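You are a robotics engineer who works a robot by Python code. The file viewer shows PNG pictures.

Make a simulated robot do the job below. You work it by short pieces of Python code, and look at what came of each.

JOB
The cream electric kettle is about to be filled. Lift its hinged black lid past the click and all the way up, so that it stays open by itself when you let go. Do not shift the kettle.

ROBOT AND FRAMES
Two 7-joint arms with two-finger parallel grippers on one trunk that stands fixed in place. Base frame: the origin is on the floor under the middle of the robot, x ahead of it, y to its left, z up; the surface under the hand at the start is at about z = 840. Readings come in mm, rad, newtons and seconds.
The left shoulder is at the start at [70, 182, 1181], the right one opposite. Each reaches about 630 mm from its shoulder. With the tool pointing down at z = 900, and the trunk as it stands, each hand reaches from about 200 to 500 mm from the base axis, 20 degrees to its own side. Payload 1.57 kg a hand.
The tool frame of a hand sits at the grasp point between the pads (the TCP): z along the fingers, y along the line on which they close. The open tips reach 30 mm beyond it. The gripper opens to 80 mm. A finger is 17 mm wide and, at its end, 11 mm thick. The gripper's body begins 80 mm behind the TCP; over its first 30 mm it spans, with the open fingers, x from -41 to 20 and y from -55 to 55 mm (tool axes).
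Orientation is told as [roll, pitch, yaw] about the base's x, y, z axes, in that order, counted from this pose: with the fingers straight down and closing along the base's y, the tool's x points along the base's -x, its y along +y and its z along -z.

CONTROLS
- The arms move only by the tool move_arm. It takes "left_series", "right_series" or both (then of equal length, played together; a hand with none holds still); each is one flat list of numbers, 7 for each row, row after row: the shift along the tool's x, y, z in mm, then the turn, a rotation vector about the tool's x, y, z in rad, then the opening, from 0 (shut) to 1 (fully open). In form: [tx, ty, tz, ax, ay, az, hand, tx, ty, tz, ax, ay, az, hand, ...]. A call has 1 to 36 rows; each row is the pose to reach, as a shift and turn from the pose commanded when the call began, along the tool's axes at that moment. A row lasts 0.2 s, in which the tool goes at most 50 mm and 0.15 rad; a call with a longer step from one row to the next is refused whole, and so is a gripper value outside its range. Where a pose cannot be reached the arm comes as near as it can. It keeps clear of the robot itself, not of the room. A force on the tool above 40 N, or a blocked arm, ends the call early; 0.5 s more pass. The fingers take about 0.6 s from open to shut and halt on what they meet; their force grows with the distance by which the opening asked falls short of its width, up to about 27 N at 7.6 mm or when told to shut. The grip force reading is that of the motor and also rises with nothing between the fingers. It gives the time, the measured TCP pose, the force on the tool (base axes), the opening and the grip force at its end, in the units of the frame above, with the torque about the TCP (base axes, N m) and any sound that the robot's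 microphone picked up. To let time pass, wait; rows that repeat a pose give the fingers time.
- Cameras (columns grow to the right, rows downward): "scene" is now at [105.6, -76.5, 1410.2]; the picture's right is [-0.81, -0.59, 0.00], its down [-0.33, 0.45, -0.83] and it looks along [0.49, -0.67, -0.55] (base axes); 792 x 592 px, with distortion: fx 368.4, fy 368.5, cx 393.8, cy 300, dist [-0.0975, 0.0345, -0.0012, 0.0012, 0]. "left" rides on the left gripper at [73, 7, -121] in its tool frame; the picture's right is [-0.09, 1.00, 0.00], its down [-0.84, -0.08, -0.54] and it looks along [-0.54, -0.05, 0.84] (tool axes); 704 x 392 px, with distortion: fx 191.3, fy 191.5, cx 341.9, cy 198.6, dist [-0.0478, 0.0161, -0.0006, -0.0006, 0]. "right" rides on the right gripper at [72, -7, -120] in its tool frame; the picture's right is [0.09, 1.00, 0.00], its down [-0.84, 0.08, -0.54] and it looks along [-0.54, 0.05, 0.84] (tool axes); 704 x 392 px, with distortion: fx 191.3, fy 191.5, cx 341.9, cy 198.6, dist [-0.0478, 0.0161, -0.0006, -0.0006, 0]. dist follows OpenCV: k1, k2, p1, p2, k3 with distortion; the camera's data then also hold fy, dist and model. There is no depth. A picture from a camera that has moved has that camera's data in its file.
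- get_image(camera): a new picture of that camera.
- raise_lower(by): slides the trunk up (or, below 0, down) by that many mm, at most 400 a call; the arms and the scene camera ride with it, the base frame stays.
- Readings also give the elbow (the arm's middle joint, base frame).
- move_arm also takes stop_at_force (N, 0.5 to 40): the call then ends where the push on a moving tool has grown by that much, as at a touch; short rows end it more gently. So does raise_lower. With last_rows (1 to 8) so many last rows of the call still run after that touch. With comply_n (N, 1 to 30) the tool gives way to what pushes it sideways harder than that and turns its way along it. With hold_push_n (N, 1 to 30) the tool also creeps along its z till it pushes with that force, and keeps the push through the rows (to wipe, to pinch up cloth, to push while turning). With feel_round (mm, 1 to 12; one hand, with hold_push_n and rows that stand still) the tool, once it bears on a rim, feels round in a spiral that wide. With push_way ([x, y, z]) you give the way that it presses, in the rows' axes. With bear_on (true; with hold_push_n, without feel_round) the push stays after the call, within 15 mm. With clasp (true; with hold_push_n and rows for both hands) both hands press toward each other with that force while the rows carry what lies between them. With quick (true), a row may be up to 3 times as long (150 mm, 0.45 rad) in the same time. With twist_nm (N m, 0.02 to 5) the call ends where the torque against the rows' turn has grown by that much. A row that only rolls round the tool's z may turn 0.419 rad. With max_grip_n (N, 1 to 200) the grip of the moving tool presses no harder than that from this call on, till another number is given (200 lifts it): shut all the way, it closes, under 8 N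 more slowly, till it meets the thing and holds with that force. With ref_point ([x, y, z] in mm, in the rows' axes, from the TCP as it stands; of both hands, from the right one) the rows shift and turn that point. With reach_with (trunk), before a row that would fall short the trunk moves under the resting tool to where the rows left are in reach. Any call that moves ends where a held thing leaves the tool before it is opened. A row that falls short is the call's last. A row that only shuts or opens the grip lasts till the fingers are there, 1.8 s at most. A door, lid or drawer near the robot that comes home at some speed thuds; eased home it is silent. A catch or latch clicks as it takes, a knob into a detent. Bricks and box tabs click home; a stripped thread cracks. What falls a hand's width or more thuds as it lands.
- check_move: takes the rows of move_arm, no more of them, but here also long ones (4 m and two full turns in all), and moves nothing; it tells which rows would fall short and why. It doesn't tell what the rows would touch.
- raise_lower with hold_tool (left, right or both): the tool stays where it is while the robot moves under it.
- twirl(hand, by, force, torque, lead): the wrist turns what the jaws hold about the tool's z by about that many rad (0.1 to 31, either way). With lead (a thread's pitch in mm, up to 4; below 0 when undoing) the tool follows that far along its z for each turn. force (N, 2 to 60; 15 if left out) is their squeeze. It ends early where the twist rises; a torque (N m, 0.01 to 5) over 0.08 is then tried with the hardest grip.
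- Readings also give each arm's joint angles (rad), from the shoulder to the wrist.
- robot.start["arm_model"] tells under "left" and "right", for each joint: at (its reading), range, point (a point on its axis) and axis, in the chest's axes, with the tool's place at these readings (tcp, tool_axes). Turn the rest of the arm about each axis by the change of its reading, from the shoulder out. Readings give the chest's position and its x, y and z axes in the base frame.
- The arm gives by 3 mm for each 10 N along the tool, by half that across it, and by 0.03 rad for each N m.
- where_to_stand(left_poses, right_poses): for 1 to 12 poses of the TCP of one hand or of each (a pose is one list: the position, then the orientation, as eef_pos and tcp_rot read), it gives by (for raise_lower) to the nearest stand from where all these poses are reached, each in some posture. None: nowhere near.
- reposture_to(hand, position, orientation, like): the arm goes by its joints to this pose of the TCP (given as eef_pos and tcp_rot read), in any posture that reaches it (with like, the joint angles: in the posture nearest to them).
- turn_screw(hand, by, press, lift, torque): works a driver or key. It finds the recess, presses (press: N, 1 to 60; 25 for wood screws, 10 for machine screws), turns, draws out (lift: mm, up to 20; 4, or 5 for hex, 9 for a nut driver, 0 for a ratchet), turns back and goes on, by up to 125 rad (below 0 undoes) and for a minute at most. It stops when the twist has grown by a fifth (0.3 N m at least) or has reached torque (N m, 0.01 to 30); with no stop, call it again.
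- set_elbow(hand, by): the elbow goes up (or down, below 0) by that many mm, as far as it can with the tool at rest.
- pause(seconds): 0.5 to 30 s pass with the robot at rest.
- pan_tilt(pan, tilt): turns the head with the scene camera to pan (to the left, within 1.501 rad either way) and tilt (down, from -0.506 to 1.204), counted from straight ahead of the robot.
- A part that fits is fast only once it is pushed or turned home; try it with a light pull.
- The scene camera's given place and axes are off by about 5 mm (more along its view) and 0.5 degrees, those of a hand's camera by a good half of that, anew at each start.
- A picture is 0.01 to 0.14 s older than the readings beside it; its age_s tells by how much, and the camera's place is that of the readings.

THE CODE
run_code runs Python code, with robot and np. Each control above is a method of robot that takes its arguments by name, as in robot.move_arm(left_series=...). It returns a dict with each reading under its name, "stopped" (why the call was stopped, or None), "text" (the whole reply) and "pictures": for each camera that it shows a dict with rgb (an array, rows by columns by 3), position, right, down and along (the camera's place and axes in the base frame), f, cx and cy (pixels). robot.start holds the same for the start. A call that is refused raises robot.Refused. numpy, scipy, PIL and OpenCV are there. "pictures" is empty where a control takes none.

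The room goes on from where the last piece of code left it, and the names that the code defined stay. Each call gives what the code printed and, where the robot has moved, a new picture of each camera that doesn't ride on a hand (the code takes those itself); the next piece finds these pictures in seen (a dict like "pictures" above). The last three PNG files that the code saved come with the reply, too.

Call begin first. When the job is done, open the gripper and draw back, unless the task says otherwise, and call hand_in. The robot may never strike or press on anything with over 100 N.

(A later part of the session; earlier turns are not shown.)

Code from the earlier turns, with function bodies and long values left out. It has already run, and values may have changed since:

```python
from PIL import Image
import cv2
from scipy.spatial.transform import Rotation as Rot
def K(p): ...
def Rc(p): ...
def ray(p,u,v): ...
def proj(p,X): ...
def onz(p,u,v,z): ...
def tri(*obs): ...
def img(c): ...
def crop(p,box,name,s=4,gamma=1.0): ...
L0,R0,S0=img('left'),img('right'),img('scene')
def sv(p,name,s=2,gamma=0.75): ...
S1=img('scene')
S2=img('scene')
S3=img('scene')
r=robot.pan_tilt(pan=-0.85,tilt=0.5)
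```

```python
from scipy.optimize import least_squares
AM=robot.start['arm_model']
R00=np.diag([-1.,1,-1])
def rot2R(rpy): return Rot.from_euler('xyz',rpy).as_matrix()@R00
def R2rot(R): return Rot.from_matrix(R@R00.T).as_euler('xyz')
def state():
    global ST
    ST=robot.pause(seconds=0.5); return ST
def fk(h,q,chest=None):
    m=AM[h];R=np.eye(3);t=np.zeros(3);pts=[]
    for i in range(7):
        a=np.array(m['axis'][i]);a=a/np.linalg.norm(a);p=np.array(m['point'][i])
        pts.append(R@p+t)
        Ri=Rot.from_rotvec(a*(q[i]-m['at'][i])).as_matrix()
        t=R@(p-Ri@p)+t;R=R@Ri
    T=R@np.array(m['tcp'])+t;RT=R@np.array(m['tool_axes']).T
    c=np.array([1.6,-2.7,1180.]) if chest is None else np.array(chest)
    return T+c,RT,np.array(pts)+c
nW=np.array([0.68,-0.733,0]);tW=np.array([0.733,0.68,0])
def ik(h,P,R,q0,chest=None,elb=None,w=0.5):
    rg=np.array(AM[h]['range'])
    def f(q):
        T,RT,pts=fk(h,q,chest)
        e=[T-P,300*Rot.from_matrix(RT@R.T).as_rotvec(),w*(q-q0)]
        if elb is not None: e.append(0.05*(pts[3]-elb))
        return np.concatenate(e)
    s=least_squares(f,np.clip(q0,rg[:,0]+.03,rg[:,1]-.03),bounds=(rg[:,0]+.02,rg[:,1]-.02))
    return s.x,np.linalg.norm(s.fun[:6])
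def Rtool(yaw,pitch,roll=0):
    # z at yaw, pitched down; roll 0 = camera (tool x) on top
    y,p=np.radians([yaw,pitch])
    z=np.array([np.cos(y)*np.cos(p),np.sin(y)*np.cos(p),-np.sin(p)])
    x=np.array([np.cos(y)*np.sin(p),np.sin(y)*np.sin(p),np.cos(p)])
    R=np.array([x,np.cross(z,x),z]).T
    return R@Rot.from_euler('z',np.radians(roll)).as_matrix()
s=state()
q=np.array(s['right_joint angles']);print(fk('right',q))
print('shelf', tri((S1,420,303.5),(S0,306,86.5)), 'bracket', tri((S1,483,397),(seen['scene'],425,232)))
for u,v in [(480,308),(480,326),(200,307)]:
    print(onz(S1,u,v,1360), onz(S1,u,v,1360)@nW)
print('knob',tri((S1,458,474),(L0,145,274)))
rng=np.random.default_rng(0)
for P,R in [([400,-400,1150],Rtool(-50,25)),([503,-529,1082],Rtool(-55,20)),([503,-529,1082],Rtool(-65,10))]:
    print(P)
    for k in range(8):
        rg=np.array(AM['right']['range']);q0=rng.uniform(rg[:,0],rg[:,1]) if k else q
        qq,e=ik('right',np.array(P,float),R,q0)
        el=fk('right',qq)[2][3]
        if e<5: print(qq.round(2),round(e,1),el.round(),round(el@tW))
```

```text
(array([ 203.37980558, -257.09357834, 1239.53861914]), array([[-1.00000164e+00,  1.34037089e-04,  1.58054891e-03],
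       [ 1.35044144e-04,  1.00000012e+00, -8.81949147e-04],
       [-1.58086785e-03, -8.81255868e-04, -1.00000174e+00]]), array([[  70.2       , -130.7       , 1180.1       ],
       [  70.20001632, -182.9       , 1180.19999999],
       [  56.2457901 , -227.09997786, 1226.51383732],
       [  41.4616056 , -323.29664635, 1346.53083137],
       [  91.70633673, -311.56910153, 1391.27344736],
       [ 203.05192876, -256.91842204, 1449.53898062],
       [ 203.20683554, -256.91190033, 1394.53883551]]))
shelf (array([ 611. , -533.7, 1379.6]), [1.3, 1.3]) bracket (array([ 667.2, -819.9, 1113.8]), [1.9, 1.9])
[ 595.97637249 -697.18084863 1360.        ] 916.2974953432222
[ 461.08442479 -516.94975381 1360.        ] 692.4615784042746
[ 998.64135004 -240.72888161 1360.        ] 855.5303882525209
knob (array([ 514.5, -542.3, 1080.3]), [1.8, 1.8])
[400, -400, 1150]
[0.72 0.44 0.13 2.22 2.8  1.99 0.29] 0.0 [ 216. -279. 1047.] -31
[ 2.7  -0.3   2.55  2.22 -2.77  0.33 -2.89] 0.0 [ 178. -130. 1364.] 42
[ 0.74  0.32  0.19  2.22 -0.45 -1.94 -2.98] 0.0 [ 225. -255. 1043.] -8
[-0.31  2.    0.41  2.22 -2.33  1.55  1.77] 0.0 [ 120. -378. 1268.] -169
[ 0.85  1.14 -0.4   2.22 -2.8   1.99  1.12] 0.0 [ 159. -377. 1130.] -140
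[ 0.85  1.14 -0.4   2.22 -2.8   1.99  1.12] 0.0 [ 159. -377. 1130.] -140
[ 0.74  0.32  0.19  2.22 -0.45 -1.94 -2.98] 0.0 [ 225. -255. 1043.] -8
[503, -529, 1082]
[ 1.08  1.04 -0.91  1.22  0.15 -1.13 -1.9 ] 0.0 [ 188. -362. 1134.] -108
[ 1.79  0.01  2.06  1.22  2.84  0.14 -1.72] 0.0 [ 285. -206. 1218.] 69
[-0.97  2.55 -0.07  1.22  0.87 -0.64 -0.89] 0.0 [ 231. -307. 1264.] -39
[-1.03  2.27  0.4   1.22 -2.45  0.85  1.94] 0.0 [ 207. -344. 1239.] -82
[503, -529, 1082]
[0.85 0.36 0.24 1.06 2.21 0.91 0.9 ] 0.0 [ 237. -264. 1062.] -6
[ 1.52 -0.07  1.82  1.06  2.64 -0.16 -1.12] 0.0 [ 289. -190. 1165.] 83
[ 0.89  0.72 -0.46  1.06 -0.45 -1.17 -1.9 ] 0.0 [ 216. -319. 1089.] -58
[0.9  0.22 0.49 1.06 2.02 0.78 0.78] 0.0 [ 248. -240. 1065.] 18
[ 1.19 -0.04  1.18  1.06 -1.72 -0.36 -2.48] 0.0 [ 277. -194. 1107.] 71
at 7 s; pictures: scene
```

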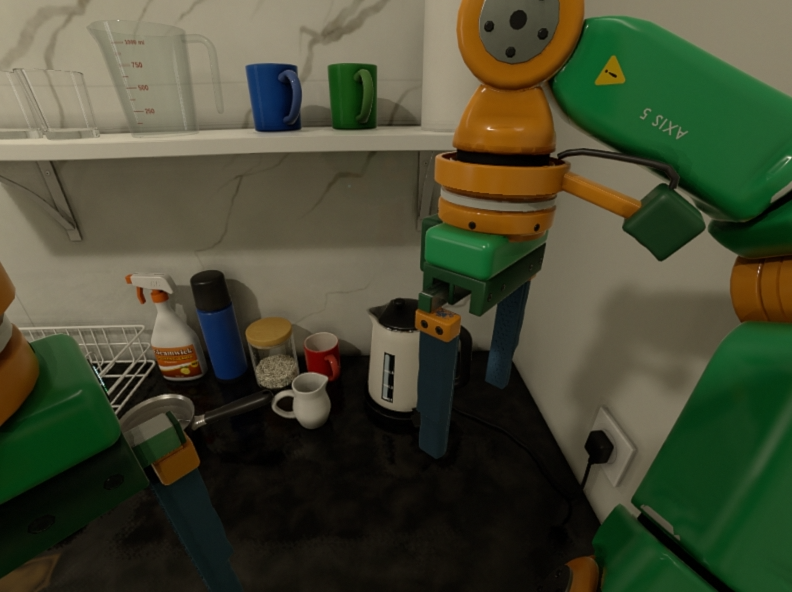

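```python
Pv=np.array([420,-420,1140.]);Rv=Rtool(-55,20)
def pathrep(q0,q1,h='right'):
    for a in np.linspace(0,1,11):
        T,RT,pts=fk(h,q0+(q1-q0)*a)
        cam=T+RT@np.array([72,-7,-120])
        print(round(a,1),'tcp',T.round(),'n,t',round(T@nW),round(T@tW),'wr',pts[5].round(),round(pts[5]@tW),'el',pts[3].round(),round(pts[3]@tW),'cam',cam.round())
for q0 in ([0.8,0.8,-0.3,1.9,-0.2,-1.6,-2.0],[0.0,1.6,0.2,1.9,0.5,-1.4,-1.5],[0.0,1.6,0.2,1.9,-2.4,1.4,1.5]):
    q1,e=ik('right',Pv,Rv,np.array(q0));print(q1.round(2),e);pathrep(q,q1)
```

```text
[ 0.7   0.92 -0.28  2.09 -0.03 -1.9  -2.19] 0.000793030665252696
0.0 tcp [ 203. -257. 1240.] n,t 327 -26 wr [ 203. -257. 1450.] -26 el [  41. -323. 1347.] -189 cam [ 131. -264. 1359.]
0.1 tcp [ 267. -220. 1240.] n,t 343 46 wr [ 207. -292. 1429.] -47 el [  43. -347. 1323.] -205 cam [ 164. -261. 1326.]
0.2 tcp [ 321. -194. 1275.] n,t 361 104 wr [ 214. -320. 1403.] -61 el [  48. -368. 1297.] -215 cam [ 199. -249. 1313.]
0.3 tcp [ 364. -192. 1327.] n,t 388 136 wr [ 223. -340. 1374.] -68 el [  55. -383. 1269.] -220 cam [ 232. -239. 1319.]
0.4 tcp [ 395. -221. 1379.] n,t 431 139 wr [ 234. -352. 1344.] -67 el [  66. -394. 1239.] -220 cam [ 263. -240. 1337.]
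0.5 tcp [ 417. -276. 1410.] n,t 486 118 wr [ 248. -355. 1314.] -60 el [  80. -400. 1210.] -214 cam [ 289. -256. 1355.]
0.6 tcp [ 432. -342. 1408.] n,t 545 84 wr [ 262. -350. 1285.] -46 el [  96. -401. 1181.] -202 cam [ 313. -283. 1364.]
0.7 tcp [ 444. -402. 1369.] n,t 596 52 wr [ 276. -336. 1260.] -26 el [ 114. -396. 1154.] -186 cam [ 335. -314. 1357.]
0.8 tcp [ 448. -439. 1301.] n,t 626 30 wr [ 289. -316. 1239.] -3 el [ 134. -387. 1130.] -165 cam [ 354. -339. 1331.]
0.9 tcp [ 442. -444. 1219.] n,t 626 22 wr [ 300. -289. 1223.] 23 el [ 155. -372. 1108.] -140 cam [ 369. -350. 1293.]
1.0 tcp [ 420. -420. 1140.] n,t 593 22 wr [ 307. -258. 1212.] 49 el [ 175. -353. 1090.] -112 cam [ 375. -344. 1249.]
[-0.52  2.11  0.42  2.09  0.7  -1.53 -1.21] 0.0022908762728765567
0.0 tcp [ 203. -257. 1240.] n,t 327 -26 wr [ 203. -257. 1450.] -26 el [  41. -323. 1347.] -189 cam [ 131. -264. 1359.]
0.1 tcp [ 257. -201. 1231.] n,t 322 52 wr [ 226. -258. 1430.] -10 el [  56. -328. 1344.] -182 cam [ 168. -232. 1334.]
0.2 tcp [ 305. -149. 1240.] n,t 316 122 wr [ 246. -259. 1409.] 4 el [  70. -333. 1341.] -175 cam [ 202. -195. 1324.]
0.3 tcp [ 351. -114. 1263.] n,t 322 180 wr [ 263. -260. 1386.] 16 el [  83. -338. 1336.] -169 cam [ 237. -163. 1329.]
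0.4 tcp [ 399. -105. 1290.] n,t 349 221 wr [ 278. -261. 1362.] 27 el [  95. -342. 1329.] -163 cam [ 276. -147. 1343.]
0.5 tcp [ 447. -125. 1308.] n,t 396 243 wr [ 290. -261. 1337.] 35 el [ 107. -346. 1322.] -157 cam [ 319. -151. 1357.]
0.6 tcp [ 489. -171. 1306.] n,t 458 242 wr [ 299. -261. 1312.] 42 el [ 117. -351. 1314.] -153 cam [ 359. -175. 1361.]
0.7 tcp [ 513. -235. 1282.] n,t 521 217 wr [ 305. -261. 1286.] 46 el [ 126. -355. 1305.] -149 cam [ 391. -216. 1349.]
0.8 tcp [ 512. -305. 1238.] n,t 572 168 wr [ 308. -260. 1261.] 49 el [ 134. -359. 1295.] -145 cam [ 407. -264. 1321.]
0.9 tcp [ 480. -370. 1186.] n,t 598 101 wr [ 309. -259. 1236.] 50 el [ 141. -362. 1285.] -143 cam [ 401. -310. 1284.]
1.0 tcp [ 420. -420. 1140.] n,t 593 22 wr [ 307. -258. 1212.] 49 el [ 147. -366. 1274.] -141 cam [ 375. -344. 1249.]
[-0.51  2.11  0.42  2.09 -2.44  1.53  1.93] 0.002379692544566594
0.0 tcp [ 203. -257. 1240.] n,t 327 -26 wr [ 203. -257. 1450.] -26 el [  41. -323. 1347.] -189 cam [ 131. -264. 1359.]
0.1 tcp [ 228. -286. 1222.] n,t 365 -27 wr [ 226. -258. 1430.] -10 el [  56. -328. 1344.] -182 cam [ 161. -241. 1336.]
0.2 tcp [ 252. -314. 1206.] n,t 401 -29 wr [ 246. -259. 1409.] 4 el [  70. -333. 1341.] -175 cam [ 203. -229. 1306.]
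0.3 tcp [ 273. -342. 1193.] n,t 436 -32 wr [ 263. -260. 1386.] 16 el [  83. -338. 1336.] -169 cam [ 253. -230. 1275.]
0.4 tcp [ 294. -367. 1182.] n,t 469 -34 wr [ 278. -261. 1362.] 26 el [  95. -342. 1329.] -163 cam [ 303. -245. 1250.]
0.5 tcp [ 316. -389. 1173.] n,t 500 -33 wr [ 290. -261. 1337.] 35 el [ 106. -346. 1322.] -158 cam [ 346. -268. 1237.]
0.6 tcp [ 337. -407. 1166.] n,t 527 -30 wr [ 299. -261. 1312.] 42 el [ 117. -351. 1314.] -153 cam [ 379. -293. 1235.]
0.7 tcp [ 358. -419. 1160.] n,t 551 -22 wr [ 305. -261. 1286.] 46 el [ 126. -355. 1305.] -149 cam [ 398. -313. 1242.]
0.8 tcp [ 380. -426. 1154.] n,t 570 -11 wr [ 308. -260. 1261.] 49 el [ 134. -359. 1295.] -145 cam [ 402. -327. 1251.]
0.9 tcp [ 401. -426. 1147.] n,t 585 4 wr [ 309. -259. 1236.] 50 el [ 141. -362. 1285.] -143 cam [ 393. -336. 1255.]
1.0 tcp [ 420. -420. 1140.] n,t 593 22 wr [ 307. -258. 1212.] 49 el [ 147. -366. 1274.] -141 cam [ 375. -344. 1249.]
at 7 s; pictures: none, as the robot has not moved
```

```python
def show(r,h='right'):
    print('t',r['time_s'],'stopped',r['stopped'],'pos',r[h+'_eef_pos'],'rot',r[h+'_tcp_rot'],'F',r[h+'_contact_force'],'M',r[h+'_moment'],'open',r[h+'_opening'],'grip',r[h+'_grip_force'],'q',r[h+'_joint angles'],'el',r[h+'_elbow'],'chest',r['chest position'])
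    known=set(robot.start.keys())
    ex={k:v for k,v in r.items() if k not in known}
    if ex: print(ex)
rows=[]
for i in range(1,5): rows+=[-5*i,25*i,10*i,0,0,0,1]
print(robot.check_move(left_series=rows)['text'])
r=robot.move_arm(left_series=rows);show(r,'left')
q1,e=ik('right',Pv,Rv,np.array([0.0,1.6,0.2,1.9,0.5,-1.4,-1.5]))
qa=np.array(r['right_joint angles'])
for a in (0.25,0.5):
    qq=qa+(q1-qa)*a
    T,RT,_=fk('right',qq,r['chest position'])
    r=robot.reposture_to(hand='right',position=T.tolist(),orientation=R2rot(RT).tolist(),like=qq.tolist());print(qq.round(2),T.round());show(r)
    if r['stopped']: break
```

```text
every row is in reach
t 8.2 stopped None pos [247.6, 73.1, 1200.2] rot [-0.003, 0.003, 0.002] F [-0.6, 0.3, 0.0] M [-0.03, -0.02, 0.03] open 80.0 grip 0.0 q [2.414, 0.454, -1.473, 1.716, -0.716, 1.861, -1.703] el [204.0, 259.3, 1334.2] chest [1.4, 0.1, 1180.0]
{"left joints allow a turn about the tool's z of": [1.222, -5.061]}
[ 0.09  2.33  0.43  1.8  -0.23  1.13 -2.32] [ 328. -126. 1251.]
t 10.1 stopped None pos [328.0, -127.2, 1251.9] rot [0.793, -0.069, -0.437] F [-0.2, 0.6, 0.5] M [-0.01, -0.02, 0.03] open 80.1 grip 0.1 q [0.072, 2.3, 0.478, 1.812, -0.276, 1.133, -2.269] el [81.8, -339.2, 1336.2] chest [2.8, -1.0, 1180.2]
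[-0.11  2.25  0.42  1.9   0.08  0.24 -1.95] [ 449. -124. 1308.]
t 11.6 stopped None pos [448.9, -124.0, 1307.9] rot [1.403, 0.554, -0.945] F [0.8, -0.1, 0.0] M [-0.01, 0.01, -0.01] open 80.1 grip 0.0 q [-0.122, 2.241, 0.452, 1.899, -0.012, 0.243, -1.864] el [105.4, -346.5, 1321.8] chest [2.9, -1.1, 1180.2]
at 12 s; pictures: scene
```

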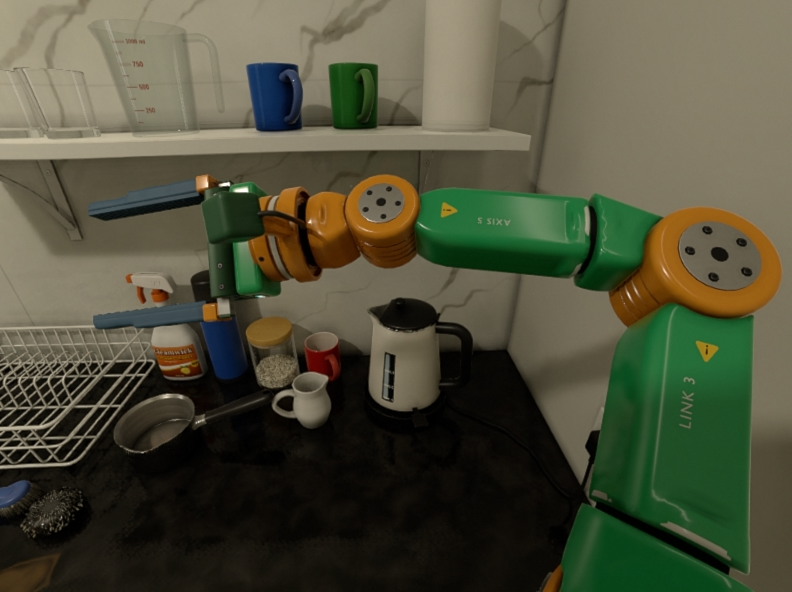

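```python
SREF=img('scene'); crop(SREF,(340,270,500,440),'a.png',7,0.6)
for a in (0.75,1.0):
    qq=qa+(q1-qa)*a
    T,RT,_=fk('right',qq,r['chest position'])
    r=robot.reposture_to(hand='right',position=T.tolist(),orientation=R2rot(RT).tolist(),like=qq.tolist());print(qq.round(2),T.round());show(r)
    if a==0.75: RA=img('right'); sv(RA,'b.png')
    if r['stopped']: break
R1=img('right'); sv(R1,'c.png')
```

```text
[-0.31  2.18  0.42  1.99  0.39 -0.65 -1.58] [ 518. -268. 1262.]
t 13.1 stopped None pos [517.2, -267.8, 1262.1] rot [1.343, 1.318, -1.835] F [0.0, 0.5, -0.1] M [0.01, 0.0, -0.03] open 80.1 grip 0.1 q [-0.288, 2.213, 0.38, 2.002, 0.363, -0.641, -1.517] el [128.3, -353.9, 1309.8] chest [3.0, -0.3, 1181.5]
[-0.52  2.11  0.42  2.09  0.7  -1.53 -1.21] [ 421. -418. 1142.]
t 14.5 stopped None pos [421.9, -416.1, 1140.5] rot [0.001, 1.221, 2.188] F [-0.2, 0.0, 0.6] M [0.0, -0.03, -0.03] open 80.1 grip 0.1 q [-0.52, 2.101, 0.44, 2.1, 0.7, -1.548, -1.215] el [148.2, -368.8, 1275.7] chest [2.9, -0.8, 1181.4]
at 14 s; pictures: scene, a.png, b.png, c.png
```

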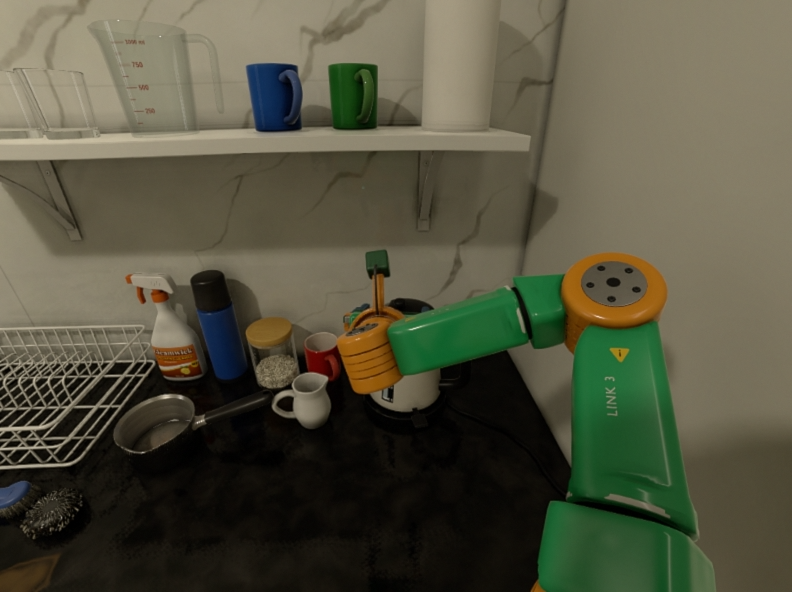

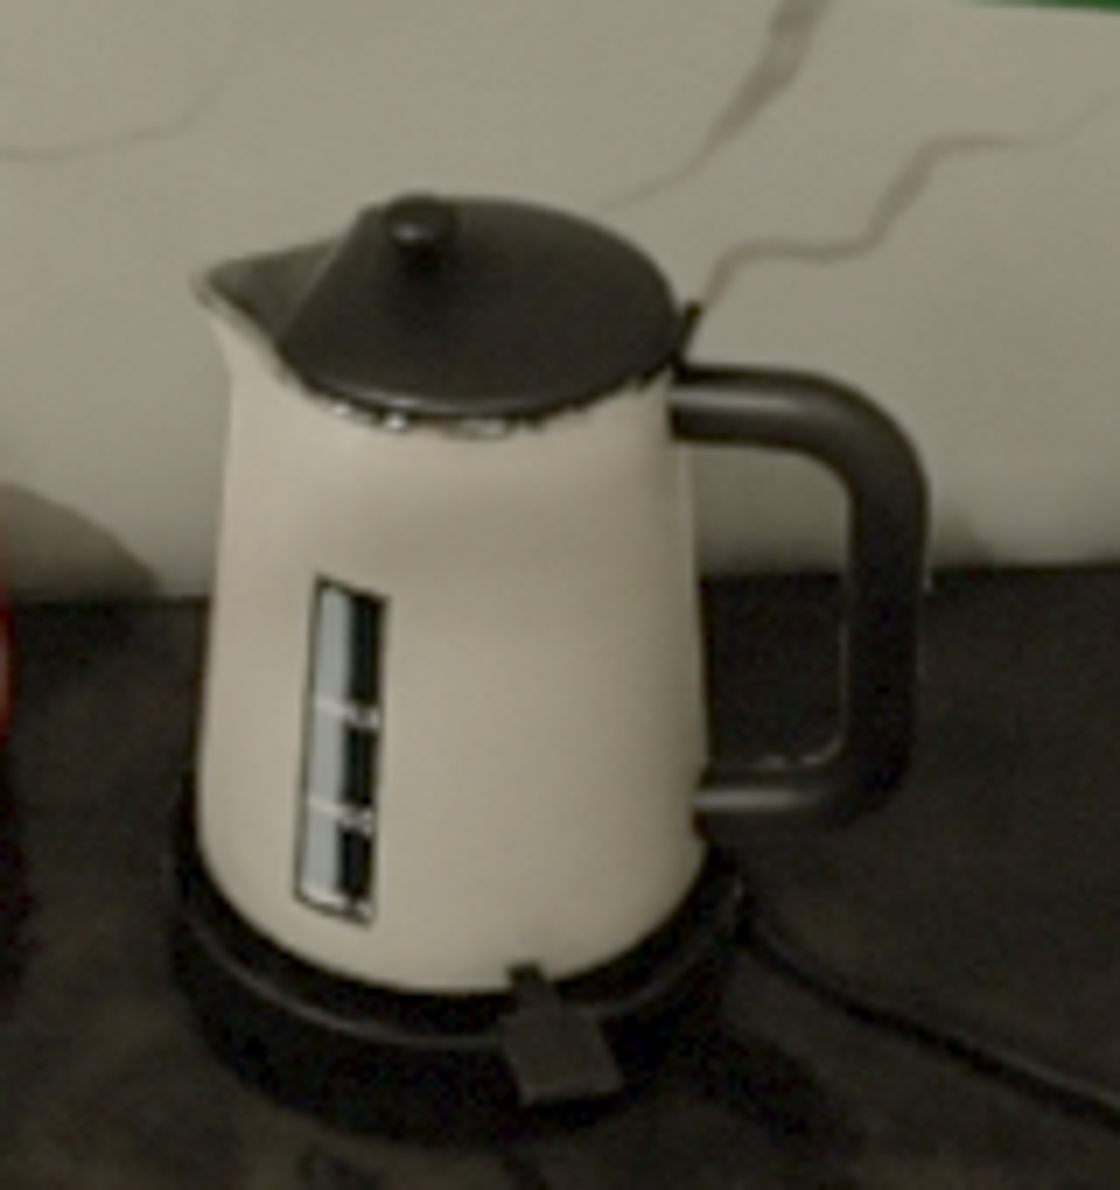

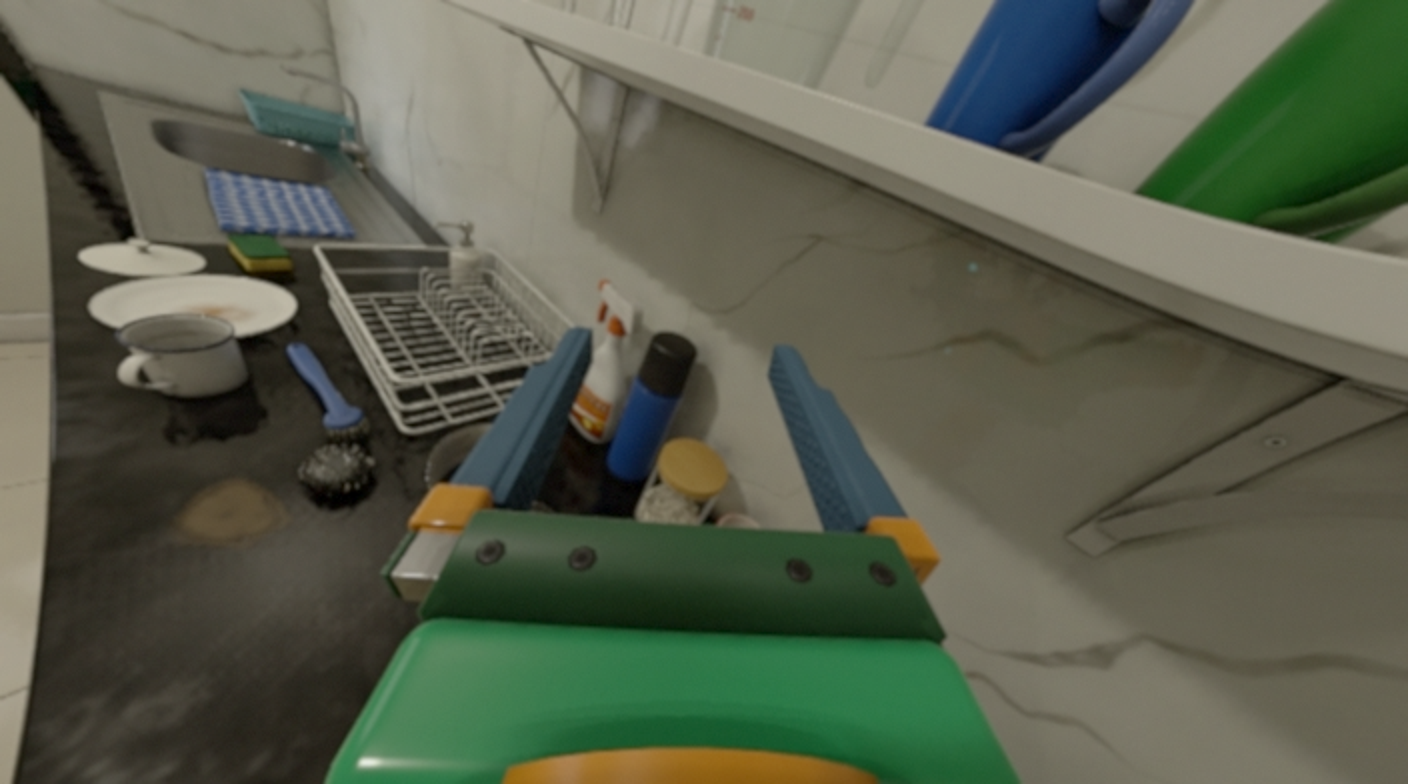

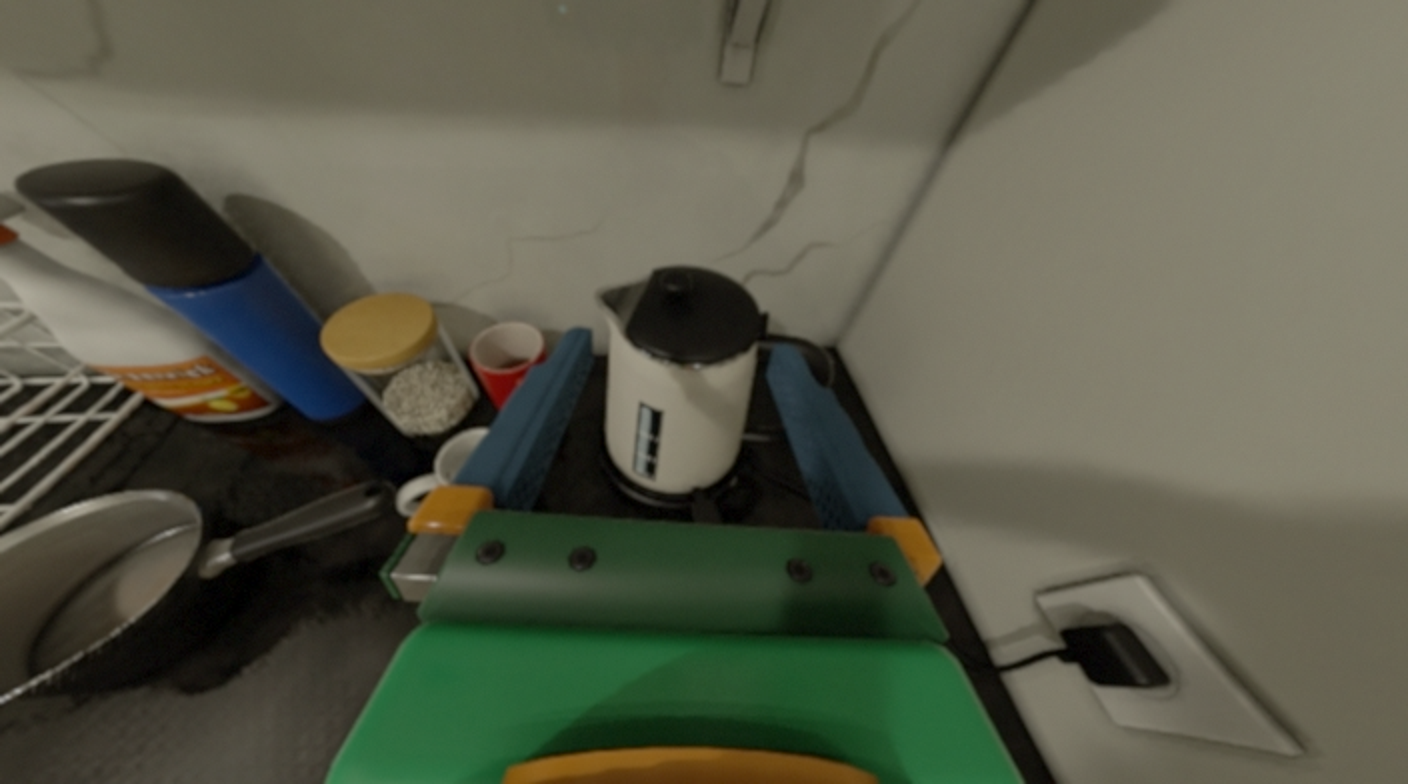

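```python
CUR={}
def pose(r,h='right'): return np.array(r[h+'_eef_pos'],float),rot2R(r[h+'_tcp_rot'])
CUR['right']=pose(r)
def rows_for(poses,h='right',op=1.0,base=None):
    P0,R0_=CUR[h] if base is None else base
    rows=[]
    for i,(P,R) in enumerate(poses):
        o=op[i] if hasattr(op,'__len__') else op
        rows+=list(R0_.T@(P-P0))+list(Rot.from_matrix(R0_.T@R).as_rotvec())+[o]
    return [float(x) for x in rows]
def interp(A,B,step=25,astep=0.1):
    rv=Rot.from_matrix(A[1].T@B[1]).as_rotvec()
    n=max(1,int(np.ceil(max(np.linalg.norm(B[0]-A[0])/step,np.linalg.norm(rv)/astep))))
    return [(A[0]+(B[0]-A[0])*i/n,A[1]@Rot.from_rotvec(rv*i/n).as_matrix()) for i in range(1,n+1)]
def goto(P,R,h='right',op=1.0,step=25,astep=0.1,check=True,**kw):
    global r
    P=np.array(P,float)
    rows=rows_for(interp(CUR[h],(P,R),step,astep),h,op)
    if check:
        c=robot.check_move(**{h+'_series':rows})['text']
        if 'every row is in reach' not in c: print('CHECK',c); return None
    r=robot.move_arm(**{h+'_series':rows},**kw);show(r,h)
    CUR[h]=pose(r,h)
    return r
crop(R1,(280,110,430,220),'a.png',8,0.55)
goto([490,-410,1130],Rtool(-75,10))
R2=img('right');crop(R2,(260,90,450,230),'b.png',6,0.55)
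goto([470,-390,1040],Rtool(-75,0))
R3=img('right');crop(R3,(260,30,450,170),'c.png',6,0.55)
```

```text
CHECK right hand would fall short: row 4 (row 4: joint 1, 2 at its end (1 is at the shoulder); short by 6.0 mm and 0.035 rad; another posture of the arm reaches the last pose; with reach_with the robot looks for a place from which the rows are in reach)
CHECK right hand would fall short: row 4, 5 (row 4: joint 1, 2 at its end (1 is at the shoulder); short by 18.0 mm and 0.07 rad; another posture of the arm reaches the last pose; with reach_with the robot looks for a place from which the rows are in reach)
at 14 s; pictures: scene, a.png, b.png, c.png
```

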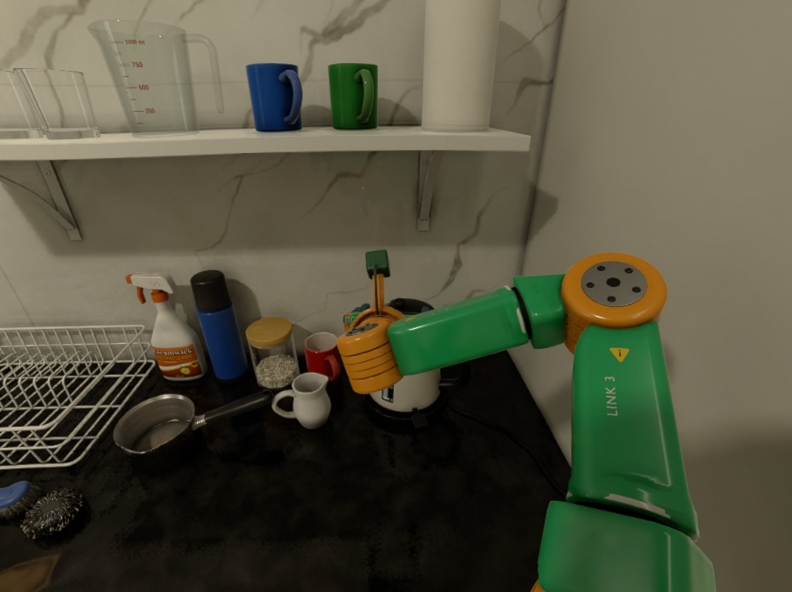

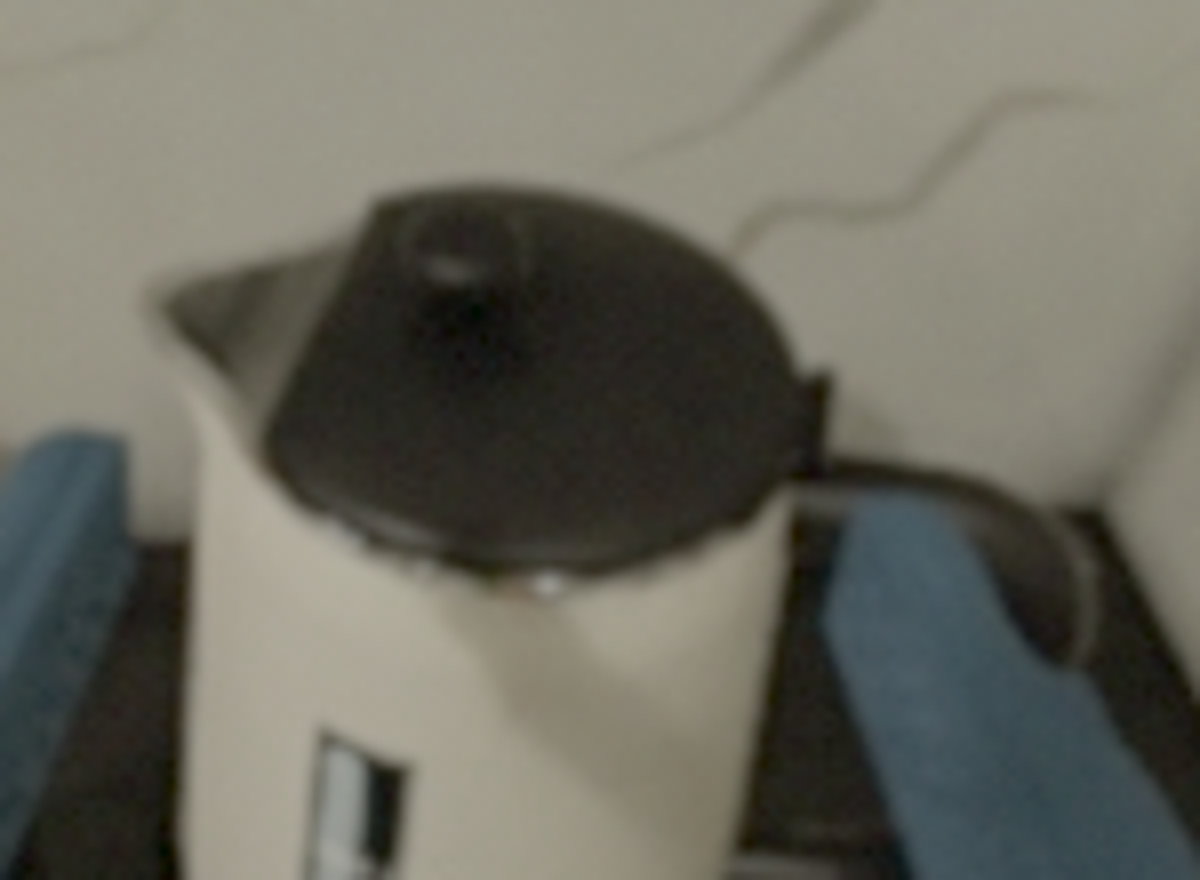

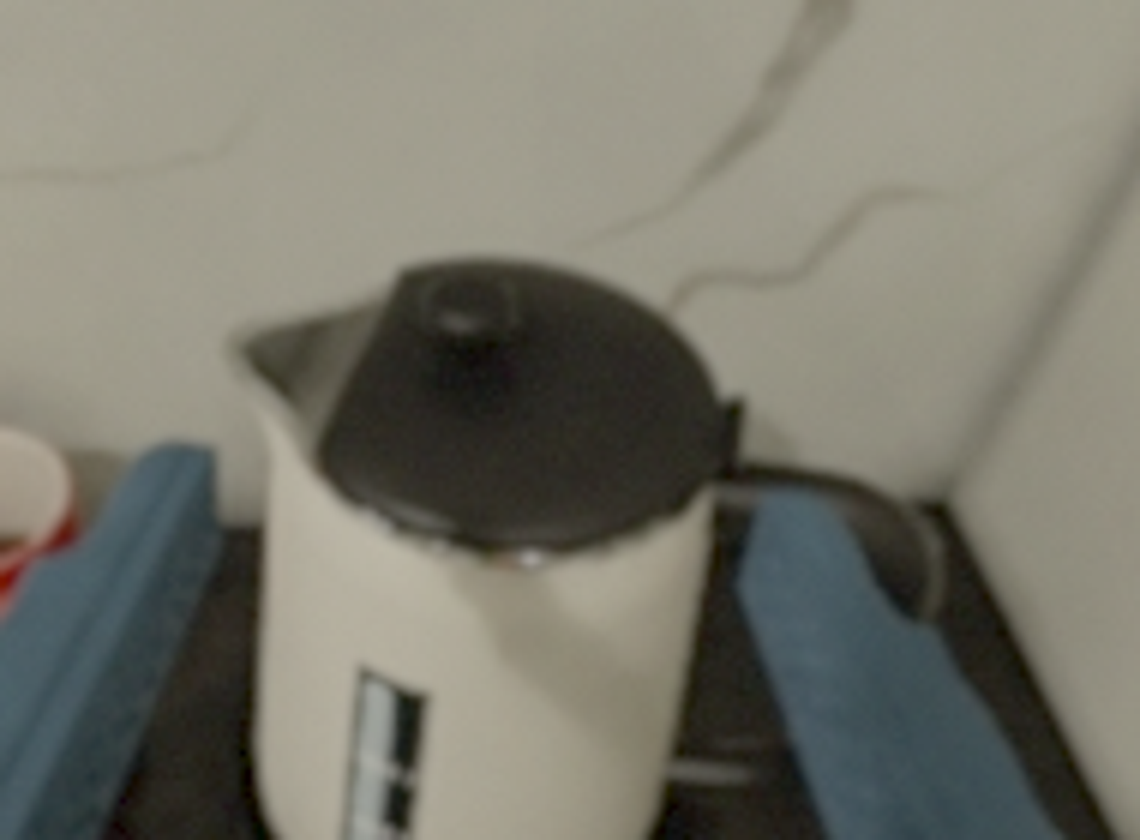

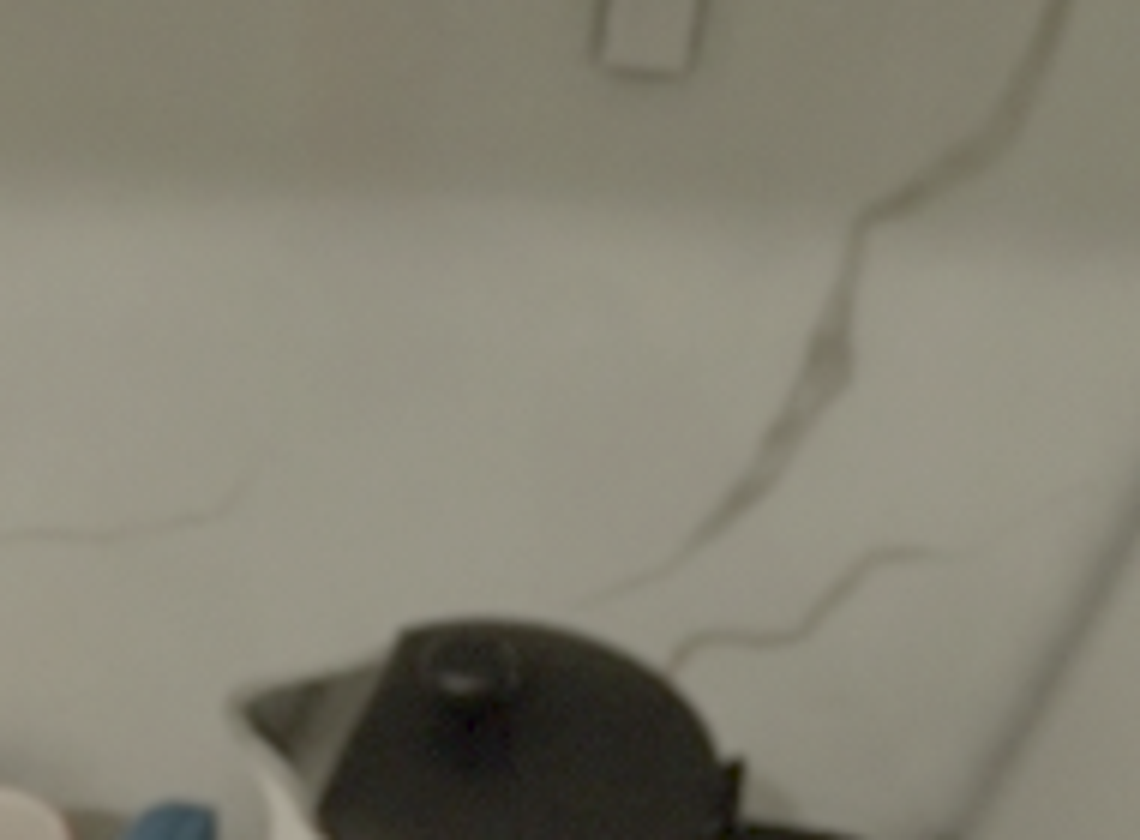

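```python
def c2(p,box,s): return lambda u,v:(p,box[0]+(u+.5)/s-.5,box[1]+(v+.5)/s-.5)
s_=c2(SREF,(340,270),7); r_=c2(R1,(280,110),8); l_=c2(L0,(80,170),7)
print('knob',tri(s_(420,220),r_(465,245),l_(460,722)))
print('spout',tri(s_(200,280),r_(158,298),l_(678,748)))
print('hinge far',tri(s_(695,303),r_(823,372),l_(270,567)))
print('lid near corner',tri(s_(276,352),r_(266,450),l_(655,672)))
print('lid far corner',tri(s_(365,212),r_(375,207),l_(520,745)))
r=robot.set_elbow(hand='right',by=-100);show(r)
```

```text
knob (array([ 504.8, -529.2, 1085. ]), [2.1, 3.5, 2.7])
spout (array([ 555.8, -498.8, 1061.4]), [1.1, 1.5, 2.6])
hinge far (array([ 450.3, -581.2, 1058. ]), [1.9, 5.7, 4.1])
lid near corner (array([ 513.7, -483.5, 1060.8]), [2.2, 1.7, 2.8])
lid far corner (array([ 535.8, -541.3, 1071.4]), [2.2, 3.1, 2.1])
t 15.8 stopped None pos [421.9, -416.5, 1140.3] rot [0.008, 1.22, 2.191] F [0.3, -0.5, 0.3] M [-0.02, 0.01, -0.04] open 80.1 grip 0.1 q [-1.068, 1.881, 1.147, 2.096, 0.517, -1.742, -1.485] el [149.6, -384.2, 1213.9] chest [2.5, -2.2, 1181.5]
{'right hand out of reach, approached as far as the arm can': 'row 1'}
at 16 s; pictures: scene
```

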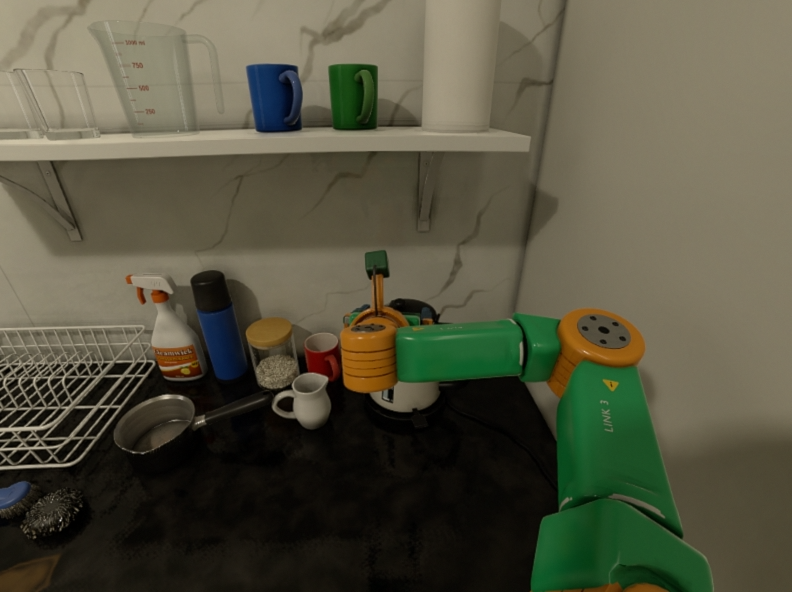

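```python
for a,b,c in [((1143,573),(1128,715),(277,130)),((1303,753),(1190,790),(316,33)),((1123,725),(1155,862),(397,63))]:
    X,e=tri((R1,a[0]/2,a[1]/2),(S0,b[0]/2,b[1]/2),(R0,c[0]/2,c[1]/2));print(X,e,X@tW)
X,e=tri((R1,837/2,346/2),(SREF,508,350),(R0,141,167));print('corner',X,e,X@tW,X@nW)
for uv in [(508,350),(545,420),(570,462),(585,488)]:
    Y=onz(SREF,*uv,X[2]);print(Y.round(),Y@tW)
qa=np.array(r['right_joint angles'])
q1,e=ik('right',Pv,Rv,np.array([0.8,0.7,-0.1,2.0,-0.2,-1.7,-2.2]));print(q1.round(2),e);pathrep(qa,q1)
```

```text
[ 140.8 -585.3 1006.4] [1.5, 5.9, 5.4] -294.7976
[  80.7 -529.7 1005.2] [2.5, 6.7, 4.4] -301.04290000000003
[  82.3 -526.2  925.7] [2.1, 6.3, 4.7] -297.49010000000004
corner [ 409.  -853.   837.6] [2.5, 6.4, 5.5] -280.24300000000005 903.369
[ 407. -861.  838.] -287.61952416671426
[ 234. -685.  838.] -294.3203934585578
[ 156. -614.  838.] -302.82805612209216
[ 117. -577.  838.] -306.41180861939455
[ 0.66  0.78 -0.15  2.09 -0.16 -1.88 -2.34] 0.0004376146046820544
0.0 tcp [ 419. -417. 1141.] n,t 591 24 wr [ 306. -255. 1213.] 51 el [ 150. -385. 1214.] -152 cam [ 375. -341. 1250.]
0.1 tcp [ 393. -458. 1162.] n,t 603 -23 wr [ 295. -282. 1221.] 25 el [ 126. -393. 1210.] -175 cam [ 354. -371. 1265.]
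0.2 tcp [ 366. -491. 1171.] n,t 608 -66 wr [ 283. -305. 1224.] 0 el [ 105. -399. 1199.] -194 cam [ 334. -397. 1271.]
0.3 tcp [ 341. -514. 1169.] n,t 609 -99 wr [ 272. -323. 1221.] -20 el [  90. -402. 1182.] -207 cam [ 317. -419. 1268.]
0.4 tcp [ 324. -528. 1158.] n,t 607 -122 wr [ 265. -335. 1215.] -33 el [  81. -401. 1160.] -213 cam [ 305. -434. 1260.]
0.5 tcp [ 317. -532. 1142.] n,t 606 -130 wr [ 262. -340. 1206.] -39 el [  81. -398. 1136.] -211 cam [ 301. -441. 1247.]
0.6 tcp [ 321. -527. 1126.] n,t 605 -123 wr [ 265. -338. 1198.] -35 el [  89. -391. 1113.] -201 cam [ 305. -440. 1235.]
0.7 tcp [ 337. -513. 1114.] n,t 605 -102 wr [ 273. -328. 1192.] -23 el [ 105. -381. 1093.] -183 cam [ 318. -430. 1226.]
0.8 tcp [ 361. -489. 1111.] n,t 604 -68 wr [ 284. -311. 1192.] -3 el [ 127. -369. 1078.] -158 cam [ 336. -410. 1223.]
0.9 tcp [ 390. -458. 1119.] n,t 601 -26 wr [ 297. -288. 1198.] 22 el [ 154. -353. 1070.] -127 cam [ 356. -381. 1231.]
1.0 tcp [ 420. -420. 1140.] n,t 593 22 wr [ 307. -258. 1212.] 49 el [ 184. -335. 1070.] -93 cam [ 375. -344. 1249.]
at 16 s; pictures: none, as the robot has not moved
```

```python
for a in (0.5,1.0):
    qq=qa+(q1-qa)*a
    T,RT,_=fk('right',qq,r['chest position'])
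    r=robot.reposture_to(hand='right',position=T.tolist(),orientation=R2rot(RT).tolist(),like=qq.tolist());print(qq.round(2),T.round());show(r)
    if a==0.5: RB=img('right'); sv(RB,'b.png')
    if r['stopped']: break
CUR['right']=pose(r)
```

```text
[-0.2   1.33  0.5   2.09  0.18 -1.81 -1.91] [ 318. -532. 1144.]
t 17.5 stopped None pos [318.3, -532.3, 1143.0] rot [0.108, 1.262, 1.958] F [-0.1, -0.2, 0.1] M [0.01, 0.03, -0.02] open 80.1 grip 0.1 q [-0.298, 1.379, 0.581, 2.098, 0.22, -1.819, -1.878] el [77.6, -397.4, 1140.5] chest [2.5, -2.6, 1176.5]
[ 0.66  0.78 -0.15  2.09 -0.16 -1.88 -2.34] [ 421. -420. 1136.]
t 19.5 stopped None pos [422.2, -420.0, 1135.6] rot [0.006, 1.218, 2.184] F [-0.6, 0.2, 0.8] M [-0.02, 0.01, 0.02] open 80.1 grip 0.2 q [0.789, 1.07, -0.471, 2.094, 0.101, -1.892, -1.993] el [165.3, -371.2, 1119.1] chest [2.5, -1.2, 1182.3]
at 19 s; pictures: scene, b.png
```

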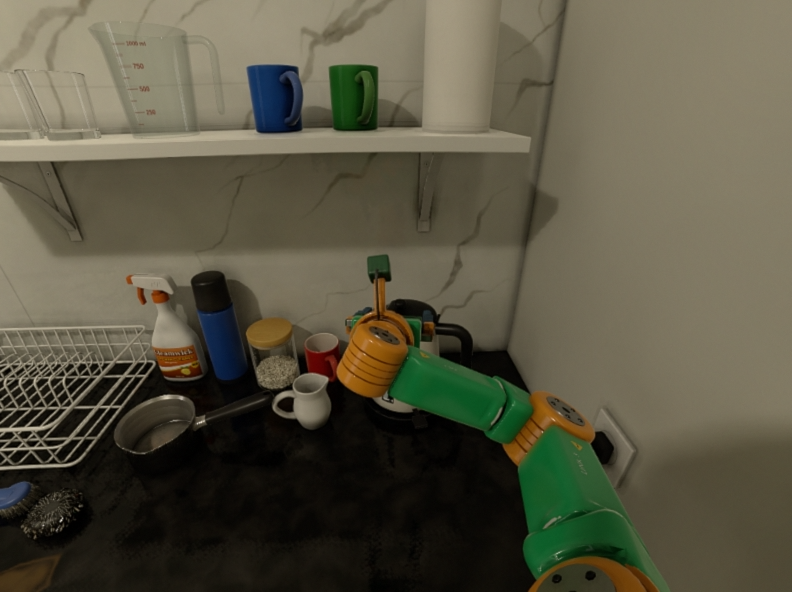

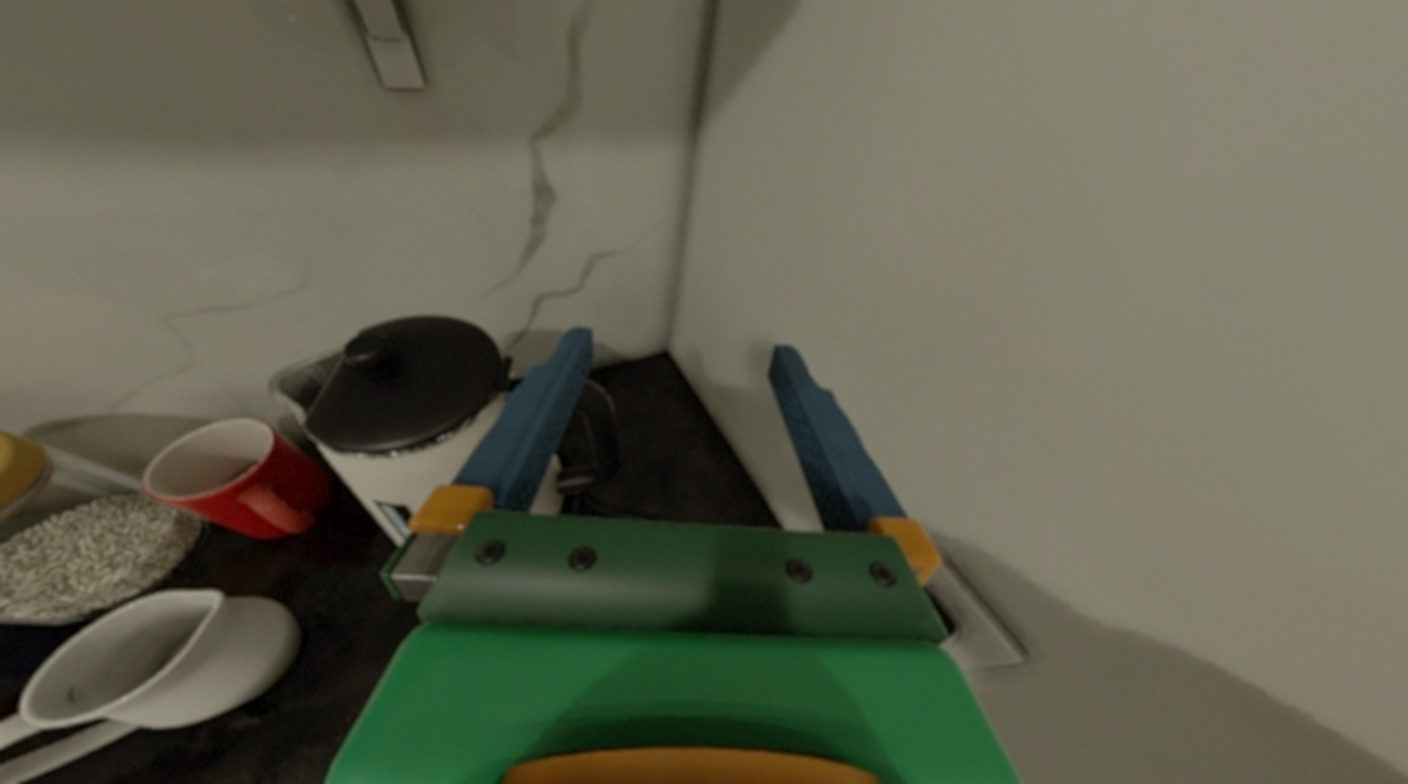

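```python
def imgs(c,n=4):
    ps=[img(c) for _ in range(n)]
    p=dict(ps[-1]);p['rgb']=np.mean([x['rgb'] for x in ps],0).round().astype(np.uint8);return p
def around(p,X,name,w=70,h=50,s=8,g=0.55):
    u,v=proj(p,X)[0];box=(int(u-w),int(v-h),int(u+w),int(v+h));crop(p,box,name,s,g);print(name,box,s);return box
KC=np.array([490,-540,1065.])
goto([440,-410,1025],Rtool(-62,0))
R2=imgs('right');b2=around(R2,KC,'a.png',80,50)
goto([440,-420,1130],Rtool(-62,10))
goto([500,-510,1135],Rtool(-66,20))
R3=imgs('right');b3=around(R3,KC,'b.png',100,70,7)
sv(R3,'c.png')
```

```text
t 20.9 stopped None pos [440.4, -409.2, 1025.2] rot [-2.348, 1.562, -0.28] F [-0.7, 0.3, 0.5] M [0.04, -0.03, -0.01] open 80.1 grip 0.0 q [0.543, 0.81, -0.855, 1.679, -0.642, -1.716, -1.501] el [165.5, -326.1, 1049.5] chest [2.8, -1.1, 1182.3]
{"right joints allow a turn about the tool's z of": [5.061, -2.269]}
a.png (279, 59, 439, 159) 8
t 22.3 stopped None pos [439.4, -419.5, 1131.1] rot [0.026, 1.386, 2.083] F [-0.2, 0.3, 1.0] M [-0.01, -0.04, 0.03] open 80.1 grip 0.1 q [0.81, 0.913, -0.628, 1.929, -0.26, -1.869, -1.946] el [184.9, -348.7, 1097.4] chest [2.6, -1.1, 1182.2]
{"right joints allow a turn about the tool's z of": [5.934, -1.396]}
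t 23.9 stopped None pos [498.2, -510.7, 1135.1] rot [-0.012, 1.227, 1.976] F [-0.6, 0.2, -0.7] M [-0.02, -0.01, -0.01] open 80.1 grip 0.0 q [1.148, 0.78, -0.593, 1.152, -0.143, -1.433, -2.093] el [225.9, -325.1, 1134.7] chest [2.7, -1.5, 1182.2]
{"right joints allow a turn about the tool's z of": [5.76, -1.047]}
b.png (256, 147, 456, 287) 7
at 24 s; pictures: scene, a.png, b.png, c.png
```

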